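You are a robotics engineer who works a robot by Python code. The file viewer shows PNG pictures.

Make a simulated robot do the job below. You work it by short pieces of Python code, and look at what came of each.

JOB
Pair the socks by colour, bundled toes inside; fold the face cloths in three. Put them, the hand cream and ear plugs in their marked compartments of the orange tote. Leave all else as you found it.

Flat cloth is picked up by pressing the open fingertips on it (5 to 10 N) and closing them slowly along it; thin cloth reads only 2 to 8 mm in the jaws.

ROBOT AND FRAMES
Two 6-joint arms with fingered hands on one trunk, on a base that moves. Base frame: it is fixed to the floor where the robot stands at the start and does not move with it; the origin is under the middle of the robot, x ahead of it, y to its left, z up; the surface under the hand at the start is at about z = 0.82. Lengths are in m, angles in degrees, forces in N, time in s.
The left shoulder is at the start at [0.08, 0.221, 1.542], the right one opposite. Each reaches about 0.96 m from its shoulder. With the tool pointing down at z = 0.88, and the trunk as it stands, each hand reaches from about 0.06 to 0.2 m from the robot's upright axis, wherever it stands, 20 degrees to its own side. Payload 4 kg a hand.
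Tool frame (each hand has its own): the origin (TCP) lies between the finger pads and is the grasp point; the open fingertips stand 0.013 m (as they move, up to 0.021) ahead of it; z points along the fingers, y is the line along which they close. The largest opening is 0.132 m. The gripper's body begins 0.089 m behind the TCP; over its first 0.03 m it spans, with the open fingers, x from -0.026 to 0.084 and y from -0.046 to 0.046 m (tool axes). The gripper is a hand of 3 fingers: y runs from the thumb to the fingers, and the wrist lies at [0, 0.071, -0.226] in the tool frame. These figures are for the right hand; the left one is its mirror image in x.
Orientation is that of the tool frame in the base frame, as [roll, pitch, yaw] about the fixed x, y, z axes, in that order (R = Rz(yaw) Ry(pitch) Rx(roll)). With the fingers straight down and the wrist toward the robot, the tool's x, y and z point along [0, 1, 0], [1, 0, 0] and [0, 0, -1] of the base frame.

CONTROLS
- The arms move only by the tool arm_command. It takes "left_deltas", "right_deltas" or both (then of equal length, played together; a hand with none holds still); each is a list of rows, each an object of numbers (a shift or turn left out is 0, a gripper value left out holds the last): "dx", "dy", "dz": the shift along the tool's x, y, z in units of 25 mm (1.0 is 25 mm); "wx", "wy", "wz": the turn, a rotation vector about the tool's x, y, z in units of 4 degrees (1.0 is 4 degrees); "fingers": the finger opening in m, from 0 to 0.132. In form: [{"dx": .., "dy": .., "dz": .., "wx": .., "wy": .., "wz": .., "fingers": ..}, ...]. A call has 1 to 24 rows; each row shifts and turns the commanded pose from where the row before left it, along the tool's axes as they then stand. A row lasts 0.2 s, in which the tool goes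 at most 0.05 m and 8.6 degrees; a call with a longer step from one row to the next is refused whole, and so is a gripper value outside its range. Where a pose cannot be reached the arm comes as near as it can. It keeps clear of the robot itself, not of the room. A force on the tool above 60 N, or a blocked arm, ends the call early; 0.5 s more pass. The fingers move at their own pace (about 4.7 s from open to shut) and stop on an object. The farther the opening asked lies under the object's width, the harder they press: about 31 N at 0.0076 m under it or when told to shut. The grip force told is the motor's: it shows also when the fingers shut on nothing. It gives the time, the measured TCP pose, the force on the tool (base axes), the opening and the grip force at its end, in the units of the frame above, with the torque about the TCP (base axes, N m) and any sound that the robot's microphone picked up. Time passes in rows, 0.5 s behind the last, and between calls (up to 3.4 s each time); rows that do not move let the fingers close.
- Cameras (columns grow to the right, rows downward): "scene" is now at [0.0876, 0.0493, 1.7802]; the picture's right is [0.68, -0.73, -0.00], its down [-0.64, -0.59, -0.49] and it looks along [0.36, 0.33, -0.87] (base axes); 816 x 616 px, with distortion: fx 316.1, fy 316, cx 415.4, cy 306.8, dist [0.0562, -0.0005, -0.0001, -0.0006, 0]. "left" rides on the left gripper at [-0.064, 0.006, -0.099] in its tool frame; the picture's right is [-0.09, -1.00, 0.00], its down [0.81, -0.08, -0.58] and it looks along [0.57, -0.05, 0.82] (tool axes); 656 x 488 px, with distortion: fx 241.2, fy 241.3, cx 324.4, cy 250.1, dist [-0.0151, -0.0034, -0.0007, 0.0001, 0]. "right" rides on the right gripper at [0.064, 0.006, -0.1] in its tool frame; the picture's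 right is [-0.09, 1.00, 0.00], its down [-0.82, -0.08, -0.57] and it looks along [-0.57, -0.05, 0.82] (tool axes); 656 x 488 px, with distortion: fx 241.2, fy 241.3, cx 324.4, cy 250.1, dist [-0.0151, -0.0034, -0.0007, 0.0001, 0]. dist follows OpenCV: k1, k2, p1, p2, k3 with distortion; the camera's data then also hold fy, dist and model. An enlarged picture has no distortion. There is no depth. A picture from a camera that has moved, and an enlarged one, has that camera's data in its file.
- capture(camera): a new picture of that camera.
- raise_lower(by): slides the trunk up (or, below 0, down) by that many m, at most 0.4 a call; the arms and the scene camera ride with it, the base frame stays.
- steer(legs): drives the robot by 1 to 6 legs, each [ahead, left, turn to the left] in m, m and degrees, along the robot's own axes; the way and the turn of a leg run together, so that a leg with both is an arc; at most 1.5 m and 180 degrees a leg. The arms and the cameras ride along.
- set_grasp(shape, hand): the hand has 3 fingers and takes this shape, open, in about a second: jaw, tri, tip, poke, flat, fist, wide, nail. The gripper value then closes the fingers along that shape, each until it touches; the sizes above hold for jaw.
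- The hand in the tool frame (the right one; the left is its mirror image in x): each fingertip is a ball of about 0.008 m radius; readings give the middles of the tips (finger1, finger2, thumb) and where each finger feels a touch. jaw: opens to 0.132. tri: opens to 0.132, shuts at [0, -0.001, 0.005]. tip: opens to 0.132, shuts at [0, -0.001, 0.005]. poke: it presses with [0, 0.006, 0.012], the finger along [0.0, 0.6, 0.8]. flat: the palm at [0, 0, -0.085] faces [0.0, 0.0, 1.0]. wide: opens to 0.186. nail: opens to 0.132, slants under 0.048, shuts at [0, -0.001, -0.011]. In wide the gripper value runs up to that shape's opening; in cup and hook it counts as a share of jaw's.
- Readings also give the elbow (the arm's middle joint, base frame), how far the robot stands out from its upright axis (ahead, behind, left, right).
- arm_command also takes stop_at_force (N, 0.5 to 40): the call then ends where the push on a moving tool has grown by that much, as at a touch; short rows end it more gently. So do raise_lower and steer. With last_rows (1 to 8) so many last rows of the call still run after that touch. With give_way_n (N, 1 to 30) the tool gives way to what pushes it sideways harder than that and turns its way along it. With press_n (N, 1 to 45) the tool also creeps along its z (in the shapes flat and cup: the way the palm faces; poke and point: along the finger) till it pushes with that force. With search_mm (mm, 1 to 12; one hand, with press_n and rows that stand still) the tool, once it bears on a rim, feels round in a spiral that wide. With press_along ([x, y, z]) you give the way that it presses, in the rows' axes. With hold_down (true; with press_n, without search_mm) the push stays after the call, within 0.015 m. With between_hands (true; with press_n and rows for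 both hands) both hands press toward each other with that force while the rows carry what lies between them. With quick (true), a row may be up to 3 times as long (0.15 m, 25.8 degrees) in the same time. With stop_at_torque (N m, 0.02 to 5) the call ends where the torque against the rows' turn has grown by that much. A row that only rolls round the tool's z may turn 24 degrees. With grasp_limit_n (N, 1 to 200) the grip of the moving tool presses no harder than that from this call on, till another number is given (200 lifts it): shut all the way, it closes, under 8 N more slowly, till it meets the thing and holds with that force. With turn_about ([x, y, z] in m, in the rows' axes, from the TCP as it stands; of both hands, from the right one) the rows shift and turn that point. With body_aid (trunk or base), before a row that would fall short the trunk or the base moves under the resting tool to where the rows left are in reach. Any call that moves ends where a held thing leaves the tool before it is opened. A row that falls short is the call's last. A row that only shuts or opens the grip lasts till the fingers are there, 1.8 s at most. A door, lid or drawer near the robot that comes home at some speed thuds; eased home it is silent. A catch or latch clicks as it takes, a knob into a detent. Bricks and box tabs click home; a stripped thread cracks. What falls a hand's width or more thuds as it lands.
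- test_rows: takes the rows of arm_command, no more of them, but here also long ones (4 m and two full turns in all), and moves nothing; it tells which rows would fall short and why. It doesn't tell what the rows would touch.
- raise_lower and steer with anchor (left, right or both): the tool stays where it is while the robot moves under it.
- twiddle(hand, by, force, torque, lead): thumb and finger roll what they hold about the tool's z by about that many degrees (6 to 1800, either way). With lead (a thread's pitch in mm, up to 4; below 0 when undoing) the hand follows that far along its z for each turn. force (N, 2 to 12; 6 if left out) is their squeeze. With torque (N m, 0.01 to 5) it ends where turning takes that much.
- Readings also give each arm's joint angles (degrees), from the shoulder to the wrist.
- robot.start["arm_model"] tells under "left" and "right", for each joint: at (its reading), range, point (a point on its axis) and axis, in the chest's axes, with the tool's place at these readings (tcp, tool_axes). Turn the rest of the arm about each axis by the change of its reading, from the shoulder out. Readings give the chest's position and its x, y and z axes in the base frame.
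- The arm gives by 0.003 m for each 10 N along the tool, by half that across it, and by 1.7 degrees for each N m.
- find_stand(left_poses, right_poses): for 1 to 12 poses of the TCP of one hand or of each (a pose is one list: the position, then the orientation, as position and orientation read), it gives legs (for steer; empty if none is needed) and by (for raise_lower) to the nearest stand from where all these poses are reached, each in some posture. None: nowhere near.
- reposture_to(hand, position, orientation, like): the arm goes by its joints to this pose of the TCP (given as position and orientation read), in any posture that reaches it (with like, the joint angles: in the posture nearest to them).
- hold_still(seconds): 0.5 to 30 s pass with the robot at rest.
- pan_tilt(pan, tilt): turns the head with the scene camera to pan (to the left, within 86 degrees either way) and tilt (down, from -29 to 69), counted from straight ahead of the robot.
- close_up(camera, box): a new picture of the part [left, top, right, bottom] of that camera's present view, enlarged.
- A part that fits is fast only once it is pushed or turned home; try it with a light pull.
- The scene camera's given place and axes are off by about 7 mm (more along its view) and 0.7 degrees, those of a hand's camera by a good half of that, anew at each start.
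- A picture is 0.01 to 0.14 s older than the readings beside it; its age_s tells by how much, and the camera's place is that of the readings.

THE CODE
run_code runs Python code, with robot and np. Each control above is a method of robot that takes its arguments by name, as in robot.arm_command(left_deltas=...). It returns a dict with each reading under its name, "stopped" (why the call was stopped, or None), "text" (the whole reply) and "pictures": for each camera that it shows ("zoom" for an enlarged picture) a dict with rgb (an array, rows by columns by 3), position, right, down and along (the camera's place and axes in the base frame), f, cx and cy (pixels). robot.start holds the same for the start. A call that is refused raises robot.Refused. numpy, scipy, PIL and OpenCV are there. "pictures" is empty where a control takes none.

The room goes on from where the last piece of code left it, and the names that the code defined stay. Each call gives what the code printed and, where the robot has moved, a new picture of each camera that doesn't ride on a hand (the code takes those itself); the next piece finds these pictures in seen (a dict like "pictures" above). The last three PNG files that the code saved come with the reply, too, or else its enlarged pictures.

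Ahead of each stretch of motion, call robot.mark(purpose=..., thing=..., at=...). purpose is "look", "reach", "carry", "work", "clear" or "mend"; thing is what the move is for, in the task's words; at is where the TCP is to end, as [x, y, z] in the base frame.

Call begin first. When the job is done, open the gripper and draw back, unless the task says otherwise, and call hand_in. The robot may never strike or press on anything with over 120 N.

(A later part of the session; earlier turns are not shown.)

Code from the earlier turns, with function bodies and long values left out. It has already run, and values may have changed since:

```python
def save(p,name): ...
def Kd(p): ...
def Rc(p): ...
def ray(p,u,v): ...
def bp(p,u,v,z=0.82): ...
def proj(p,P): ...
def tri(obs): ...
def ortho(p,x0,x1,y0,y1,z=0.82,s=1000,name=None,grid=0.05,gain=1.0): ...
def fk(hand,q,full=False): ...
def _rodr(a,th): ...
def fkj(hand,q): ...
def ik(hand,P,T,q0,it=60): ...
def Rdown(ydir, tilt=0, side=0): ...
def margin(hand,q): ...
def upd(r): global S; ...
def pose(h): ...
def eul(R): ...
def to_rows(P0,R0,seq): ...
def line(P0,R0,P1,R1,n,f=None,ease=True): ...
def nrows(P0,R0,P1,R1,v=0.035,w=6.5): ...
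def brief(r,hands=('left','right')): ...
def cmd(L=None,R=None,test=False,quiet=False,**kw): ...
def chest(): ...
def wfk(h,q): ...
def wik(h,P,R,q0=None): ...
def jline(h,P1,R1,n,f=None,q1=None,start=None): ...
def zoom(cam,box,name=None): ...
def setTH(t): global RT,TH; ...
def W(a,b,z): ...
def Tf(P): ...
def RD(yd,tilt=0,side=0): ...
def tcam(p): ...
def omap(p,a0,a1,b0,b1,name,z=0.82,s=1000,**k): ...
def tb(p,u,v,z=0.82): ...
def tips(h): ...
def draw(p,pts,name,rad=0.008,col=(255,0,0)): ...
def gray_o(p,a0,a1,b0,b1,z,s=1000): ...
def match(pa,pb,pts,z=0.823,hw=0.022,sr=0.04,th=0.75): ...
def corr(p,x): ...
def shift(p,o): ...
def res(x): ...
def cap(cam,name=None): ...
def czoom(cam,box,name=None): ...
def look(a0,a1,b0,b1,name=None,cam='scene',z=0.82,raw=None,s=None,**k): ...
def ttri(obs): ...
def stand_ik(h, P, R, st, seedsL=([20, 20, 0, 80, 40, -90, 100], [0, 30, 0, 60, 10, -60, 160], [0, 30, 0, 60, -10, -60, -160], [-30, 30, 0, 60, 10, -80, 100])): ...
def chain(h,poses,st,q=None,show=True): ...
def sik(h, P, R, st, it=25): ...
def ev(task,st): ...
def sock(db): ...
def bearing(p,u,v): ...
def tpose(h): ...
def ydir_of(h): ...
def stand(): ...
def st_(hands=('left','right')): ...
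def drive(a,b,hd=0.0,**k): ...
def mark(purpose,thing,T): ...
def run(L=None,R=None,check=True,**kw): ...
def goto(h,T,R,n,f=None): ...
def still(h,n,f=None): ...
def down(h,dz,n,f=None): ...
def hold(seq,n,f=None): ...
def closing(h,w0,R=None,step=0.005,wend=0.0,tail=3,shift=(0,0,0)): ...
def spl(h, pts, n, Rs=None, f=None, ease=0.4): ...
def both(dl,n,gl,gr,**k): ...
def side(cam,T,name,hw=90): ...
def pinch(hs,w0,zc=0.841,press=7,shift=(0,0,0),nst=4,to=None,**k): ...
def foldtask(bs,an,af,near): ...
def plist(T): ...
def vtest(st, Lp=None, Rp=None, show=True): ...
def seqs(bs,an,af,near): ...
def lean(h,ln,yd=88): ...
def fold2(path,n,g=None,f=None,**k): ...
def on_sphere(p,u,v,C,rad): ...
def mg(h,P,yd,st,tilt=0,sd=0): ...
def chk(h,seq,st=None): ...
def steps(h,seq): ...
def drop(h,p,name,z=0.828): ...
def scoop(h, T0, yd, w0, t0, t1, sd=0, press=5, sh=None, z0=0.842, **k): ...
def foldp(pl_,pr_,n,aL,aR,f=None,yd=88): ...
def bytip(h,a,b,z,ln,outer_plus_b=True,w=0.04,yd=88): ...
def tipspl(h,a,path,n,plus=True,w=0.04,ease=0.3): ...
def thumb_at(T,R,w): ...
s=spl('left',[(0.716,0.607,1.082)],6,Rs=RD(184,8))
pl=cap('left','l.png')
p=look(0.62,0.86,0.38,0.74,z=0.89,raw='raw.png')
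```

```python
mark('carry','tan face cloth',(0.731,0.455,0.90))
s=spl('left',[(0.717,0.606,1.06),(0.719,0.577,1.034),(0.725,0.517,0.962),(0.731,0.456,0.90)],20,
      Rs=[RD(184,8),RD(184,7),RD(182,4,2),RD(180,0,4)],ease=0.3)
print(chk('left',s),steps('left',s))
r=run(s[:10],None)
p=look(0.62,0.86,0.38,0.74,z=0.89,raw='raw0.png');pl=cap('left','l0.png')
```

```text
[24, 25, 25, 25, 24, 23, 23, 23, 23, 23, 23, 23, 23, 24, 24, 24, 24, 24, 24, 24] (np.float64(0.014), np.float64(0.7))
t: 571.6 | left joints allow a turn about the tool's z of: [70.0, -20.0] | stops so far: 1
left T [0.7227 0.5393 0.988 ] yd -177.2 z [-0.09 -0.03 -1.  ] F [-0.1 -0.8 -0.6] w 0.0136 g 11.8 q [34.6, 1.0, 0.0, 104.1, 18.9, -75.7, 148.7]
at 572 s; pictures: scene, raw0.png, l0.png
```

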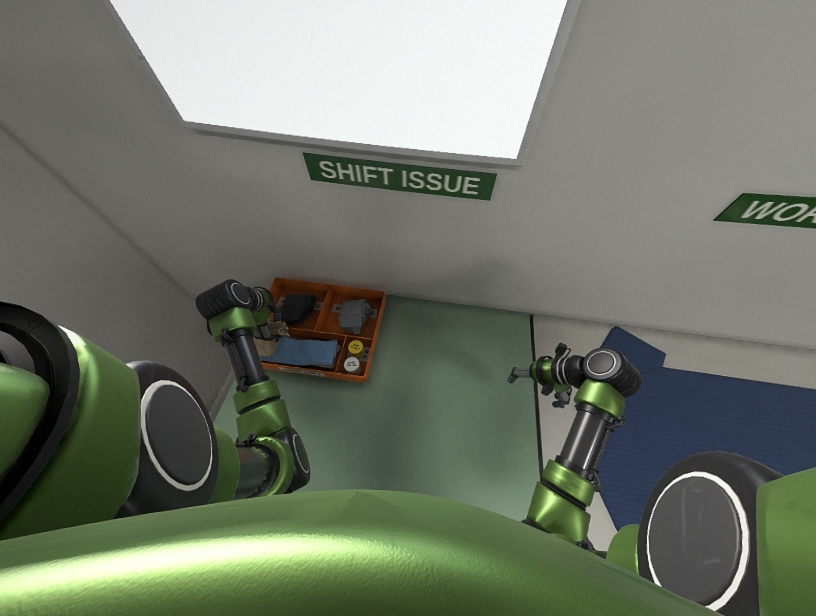

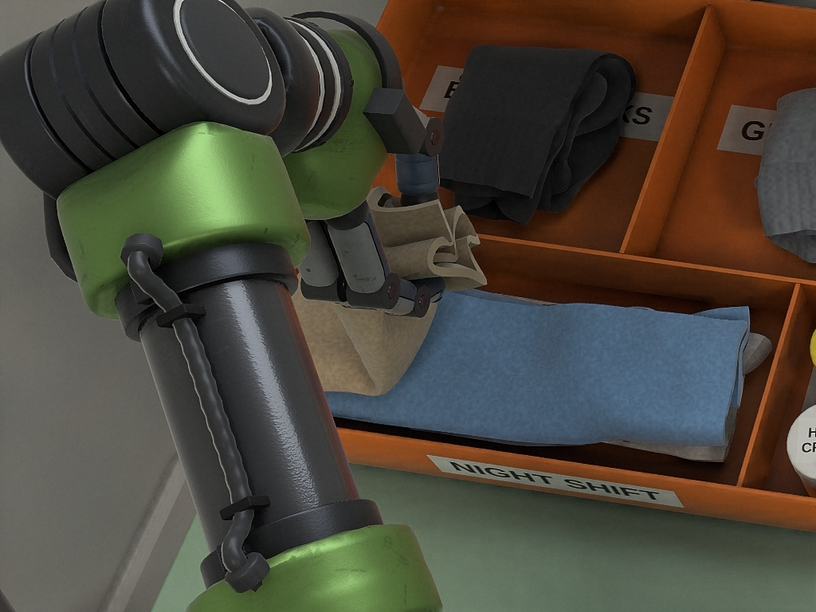

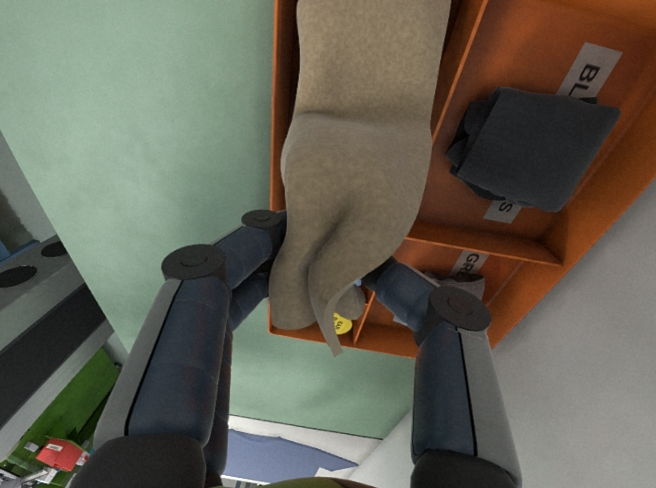

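```python
r=run(s[10:],None)
pl=cap('left','l.png')
p=look(0.64,0.84,0.33,0.70,name='o.png',z=0.87,raw='raw.png')
```

```text
t: 574.0 | left joints allow a turn about the tool's z of: [100.0, -10.0] | stops so far: 1
left T [0.7305 0.456  0.8994] yd -180.0 z [ 0.   -0.06 -1.  ] F [-0.2 -0.7 -1. ] w 0.0134 g 12.2 q [25.9, -6.5, 0.0, 96.2, 23.2, -55.8, 148.0]
at 574 s; pictures: scene, l.png, raw.png, o.png
```

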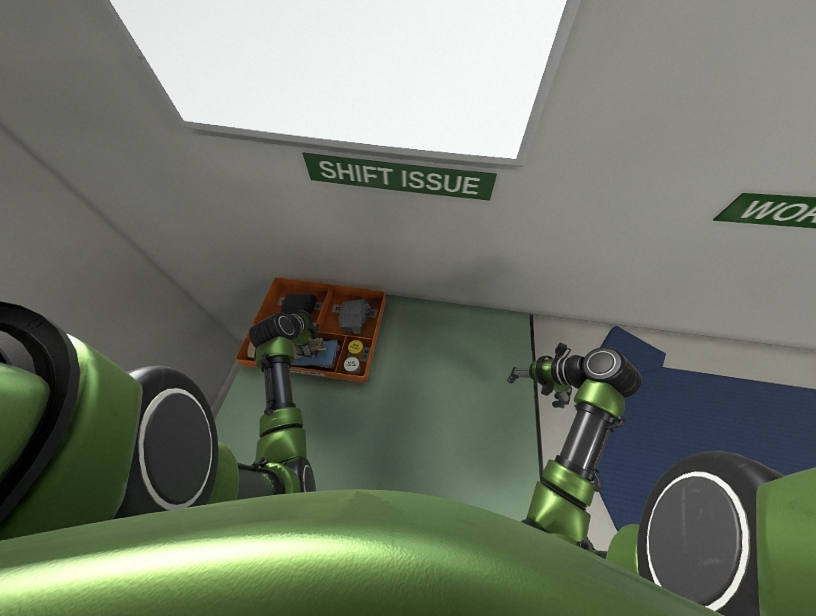

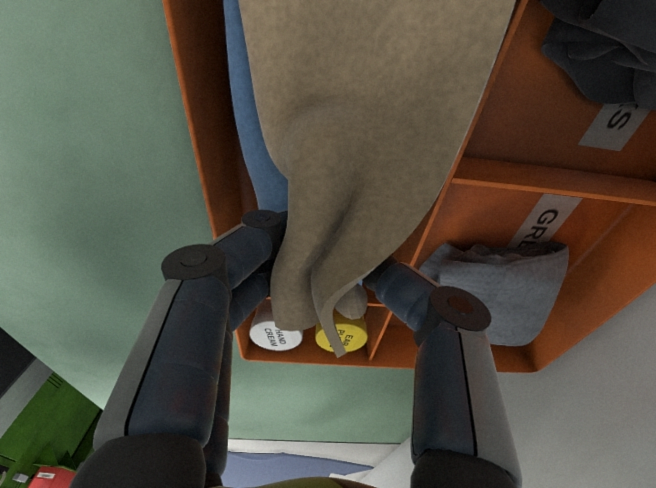

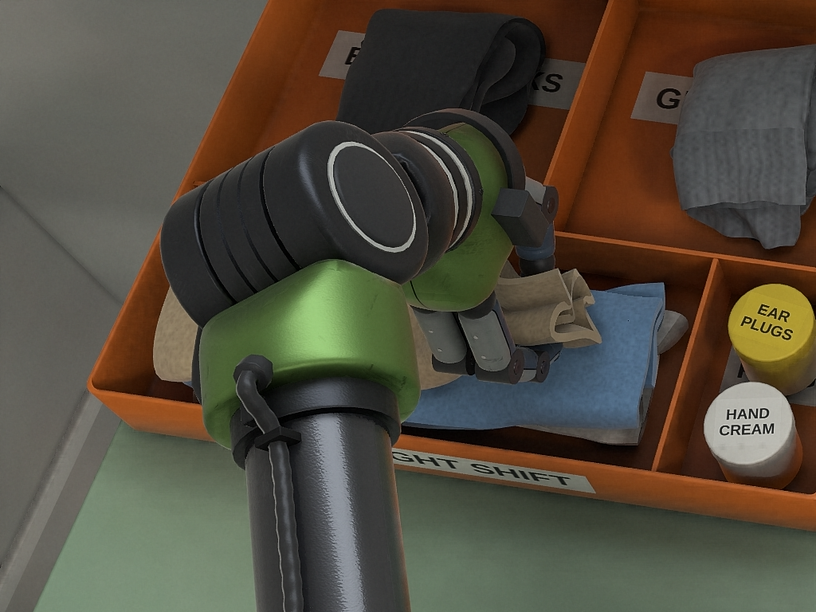

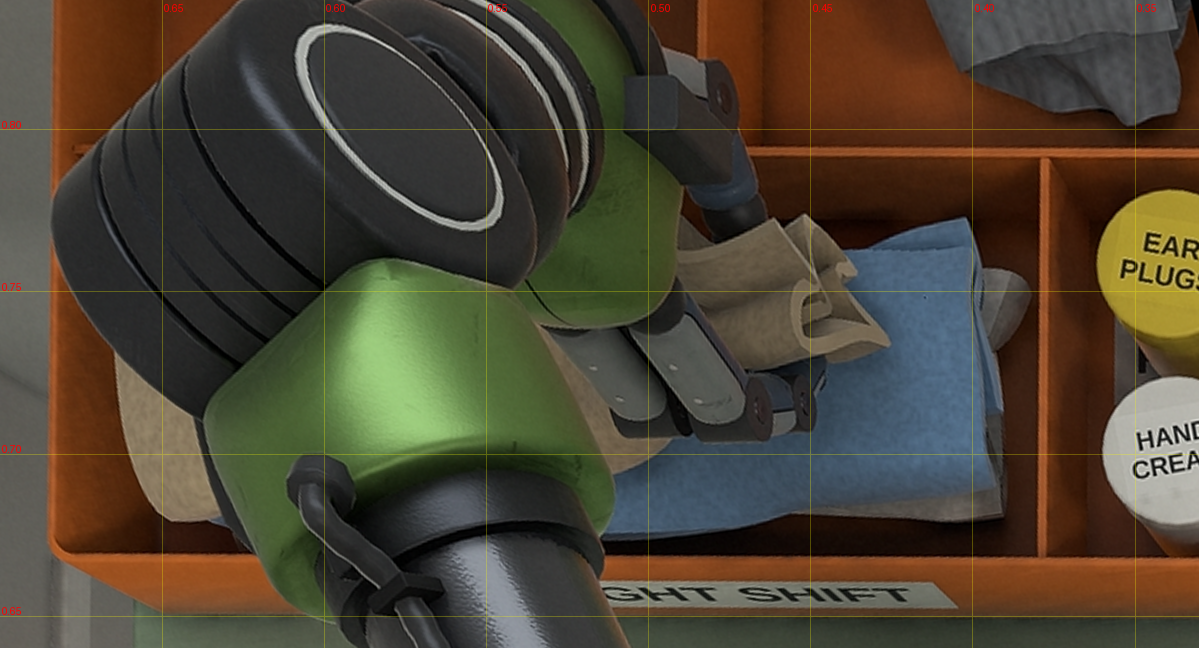

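```python
mark('carry','tan face cloth',(0.723,0.440,0.886))
s=spl('left',[(0.723,0.440,0.886)],4,Rs=RD(178,-3,4))
r=run(s,None)
mark('clear','tan face cloth',(0.72,0.42,0.95))
s=spl('left',[(0.723,0.440,0.888),(0.723,0.438,0.898)],12,f=0.09)
s+=line(s[-1][0],s[-1][1],W(0.718,0.42,0.95),RD(170,-2,3),4,0.09)
print(chk('left',s))
r=run(s,None,grasp_limit_n=200)
pl=cap('left','l.png')
p=look(0.64,0.84,0.33,0.70,name='o.png',z=0.87,raw='raw.png')
```

```text
t: 575.4 | left joints allow a turn about the tool's z of: [110.0, -10.0] | stops so far: 1
left T [0.7232 0.4392 0.8864] yd 178.0 z [ 0.05 -0.07 -1.  ] F [-0.  -0.6 -0.9] w 0.0134 g 11.9 q [25.4, -9.4, 0.0, 96.1, 27.8, -51.5, 143.3]
[29, 29, 29, 28, 28, 28, 28, 28, 28, 28, 27, 27, 28, 28, 28, 29]
t: 580.4 | left joints allow a turn about the tool's z of: [80.0, -20.0] | stops so far: 1
left T [0.7182 0.4213 0.9497] yd 170.3 z [ 0.03 -0.06 -1.  ] F [-0.1 -0.6 -1.2] w 0.0902 g 0.1 q [23.3, -10.7, 0.0, 108.1, 26.5, -63.9, 143.4]
at 580 s; pictures: scene, l.png, raw.png, o.png
```

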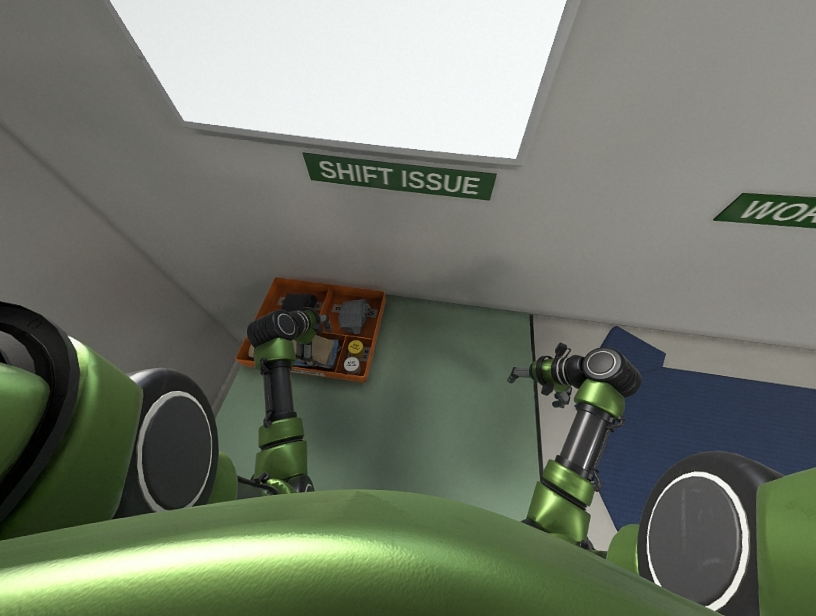

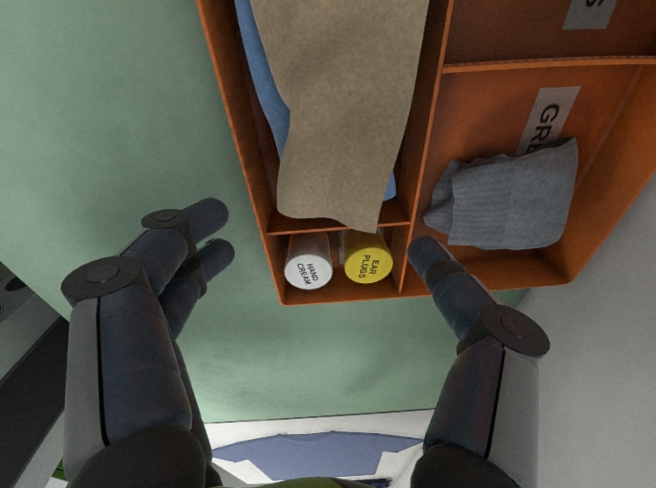

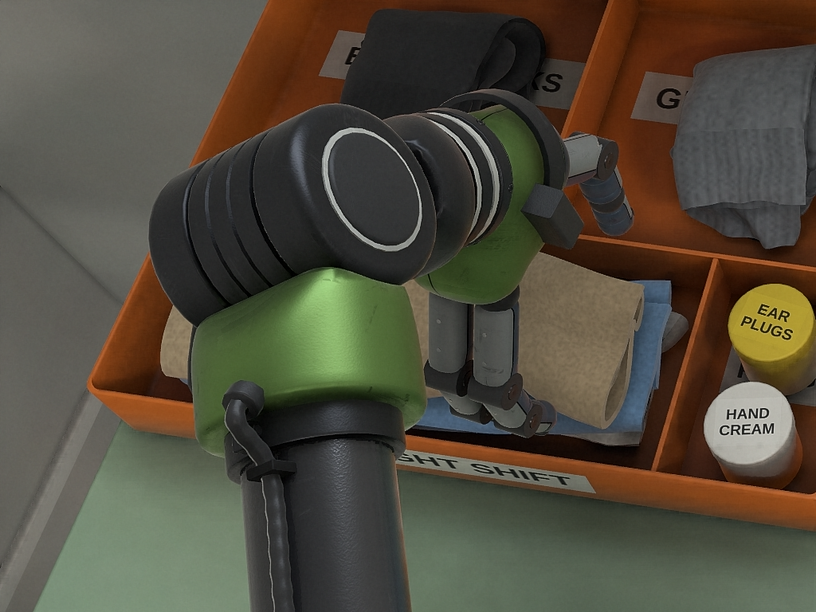

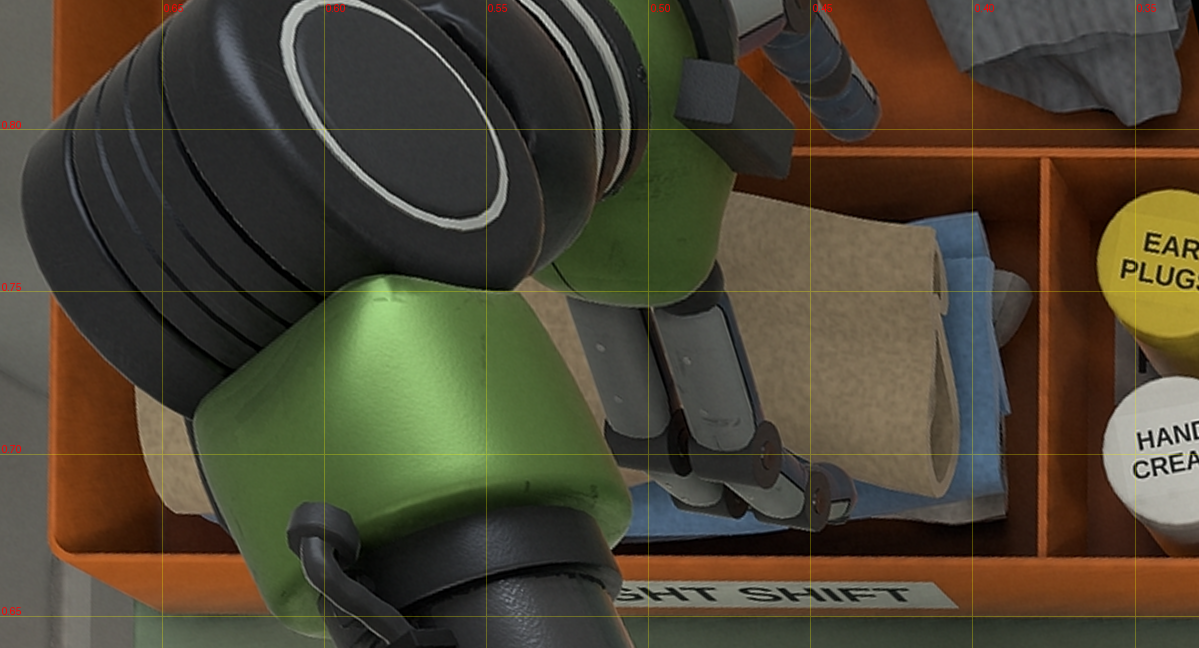

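```python
mark('clear','tote',(0.55,0.22,0.98))
s=spl('left',[(0.66,0.36,0.985),(0.55,0.22,0.98)],11,Rs=RD(125,0,0),f=0.1)
print(chk('left',s),steps('left',s))
r=run(s,None)
p=look(0.64,0.84,0.33,0.70,name='o.png',z=0.87,raw='raw.png')
p2=look(0.62,1.0,0.26,0.72,z=0.85,raw='raw2.png')
```

```text
[30, 32, 29, 26, 23, 21, 20, 19, 18, 17, 17] (np.float64(0.029), np.float64(4.9))
t: 583.3 | left joints allow a turn about the tool's z of: [70.0, -20.0] | stops so far: 1
left T [0.5489 0.2213 0.9814] yd 124.8 z [-0. -0. -1.] F [-0.  -0.2 -0.9] w 0.0987 g 0.1 q [-15.7, -35.1, 0.0, 130.5, 27.0, -65.1, 135.6]
at 583 s; pictures: scene, raw.png, o.png, raw2.png
```

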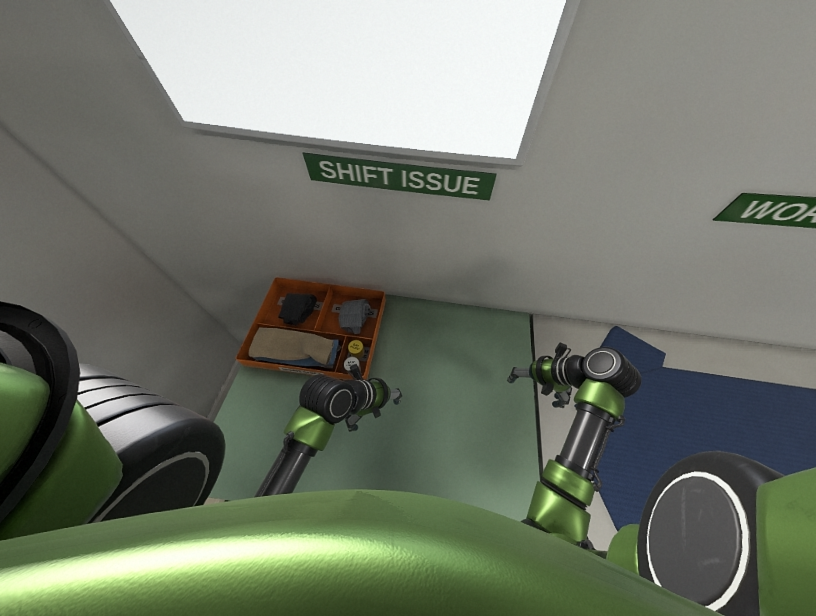

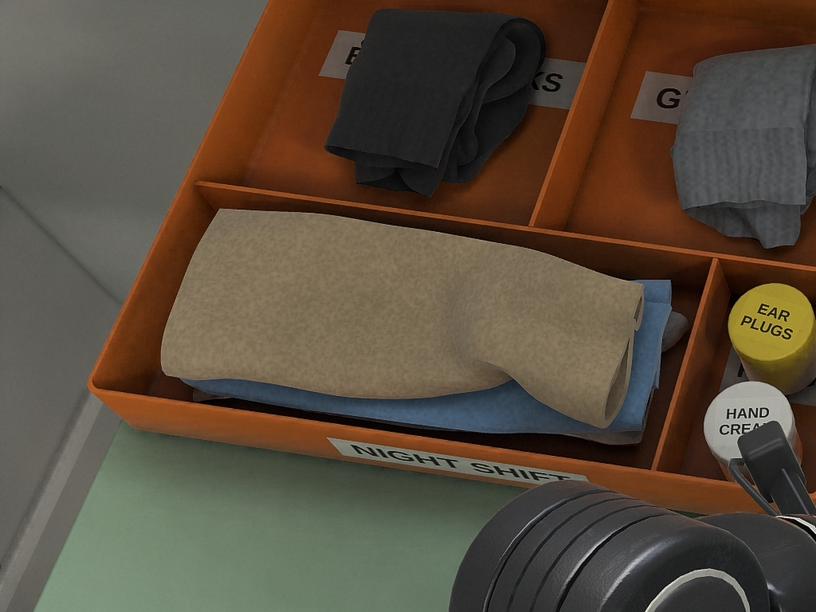

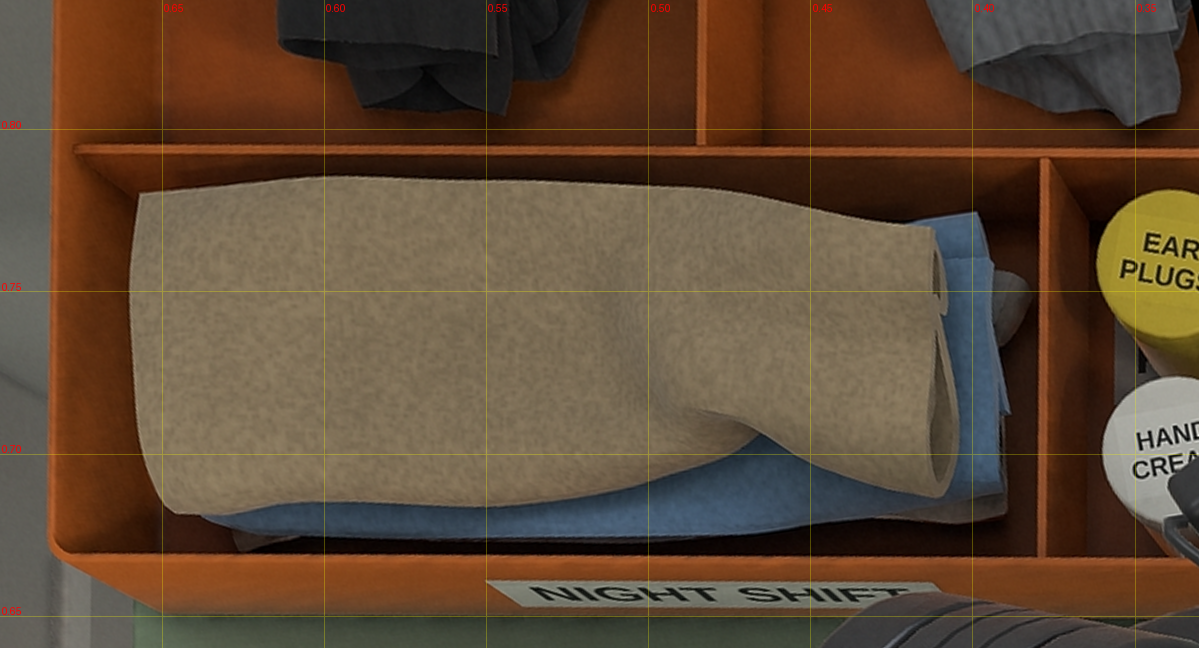

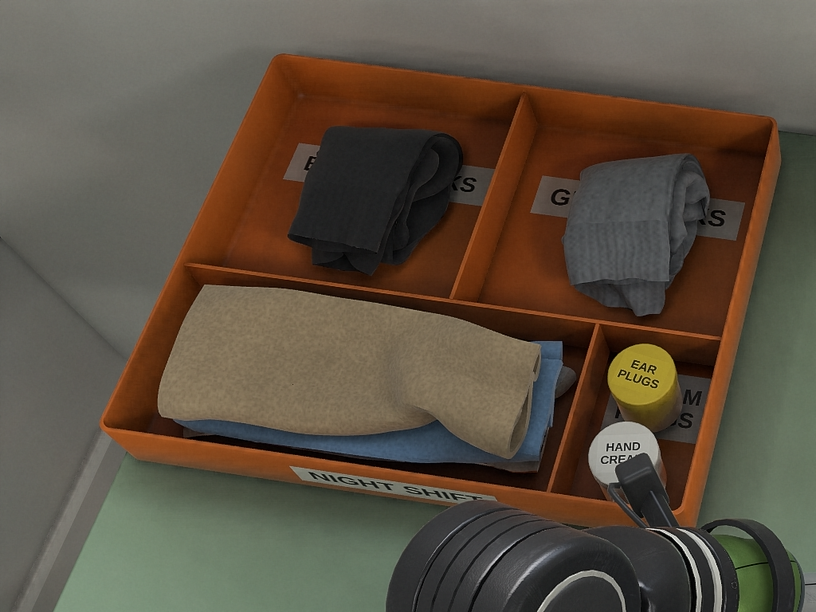

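```python
pr=cap('right','r.png');pl=cap('left','l.png')
print(proj(pr,W(0.73,0.5,0.88)),proj(pl,W(0.73,0.5,0.88)))
ps=look(0.67,0.80,0.37,0.54,z=0.87,raw='raw.png')
```

```text
[[-105.53178725  318.60577724]] [[-10000. -10000.]]
at 583 s; pictures: r.png, l.png, raw.png
```

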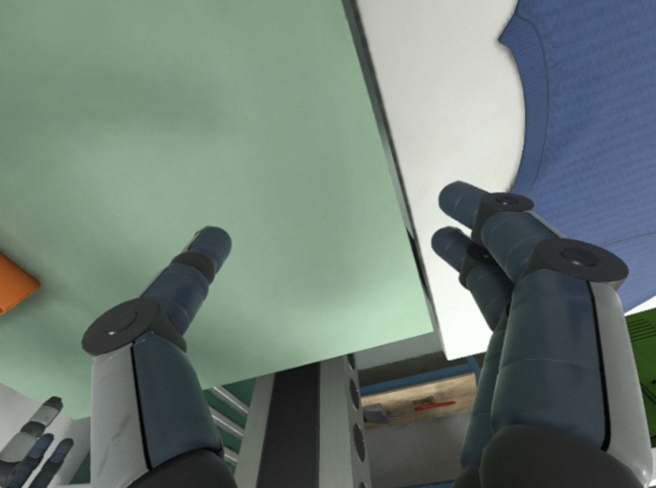

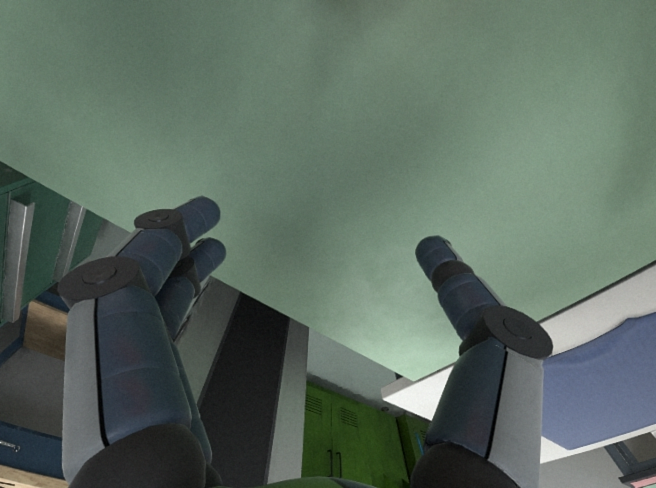

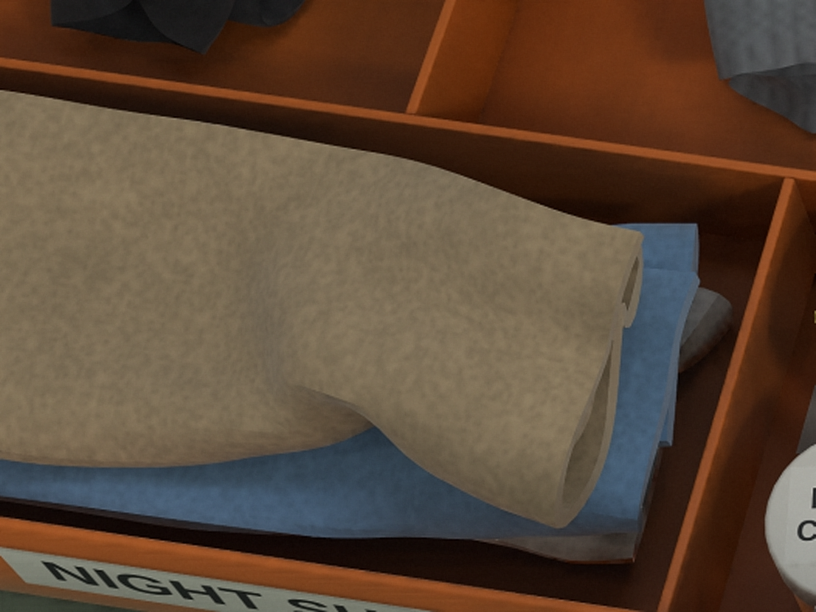

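Request:
hand_in()

```text
Handed in.
```

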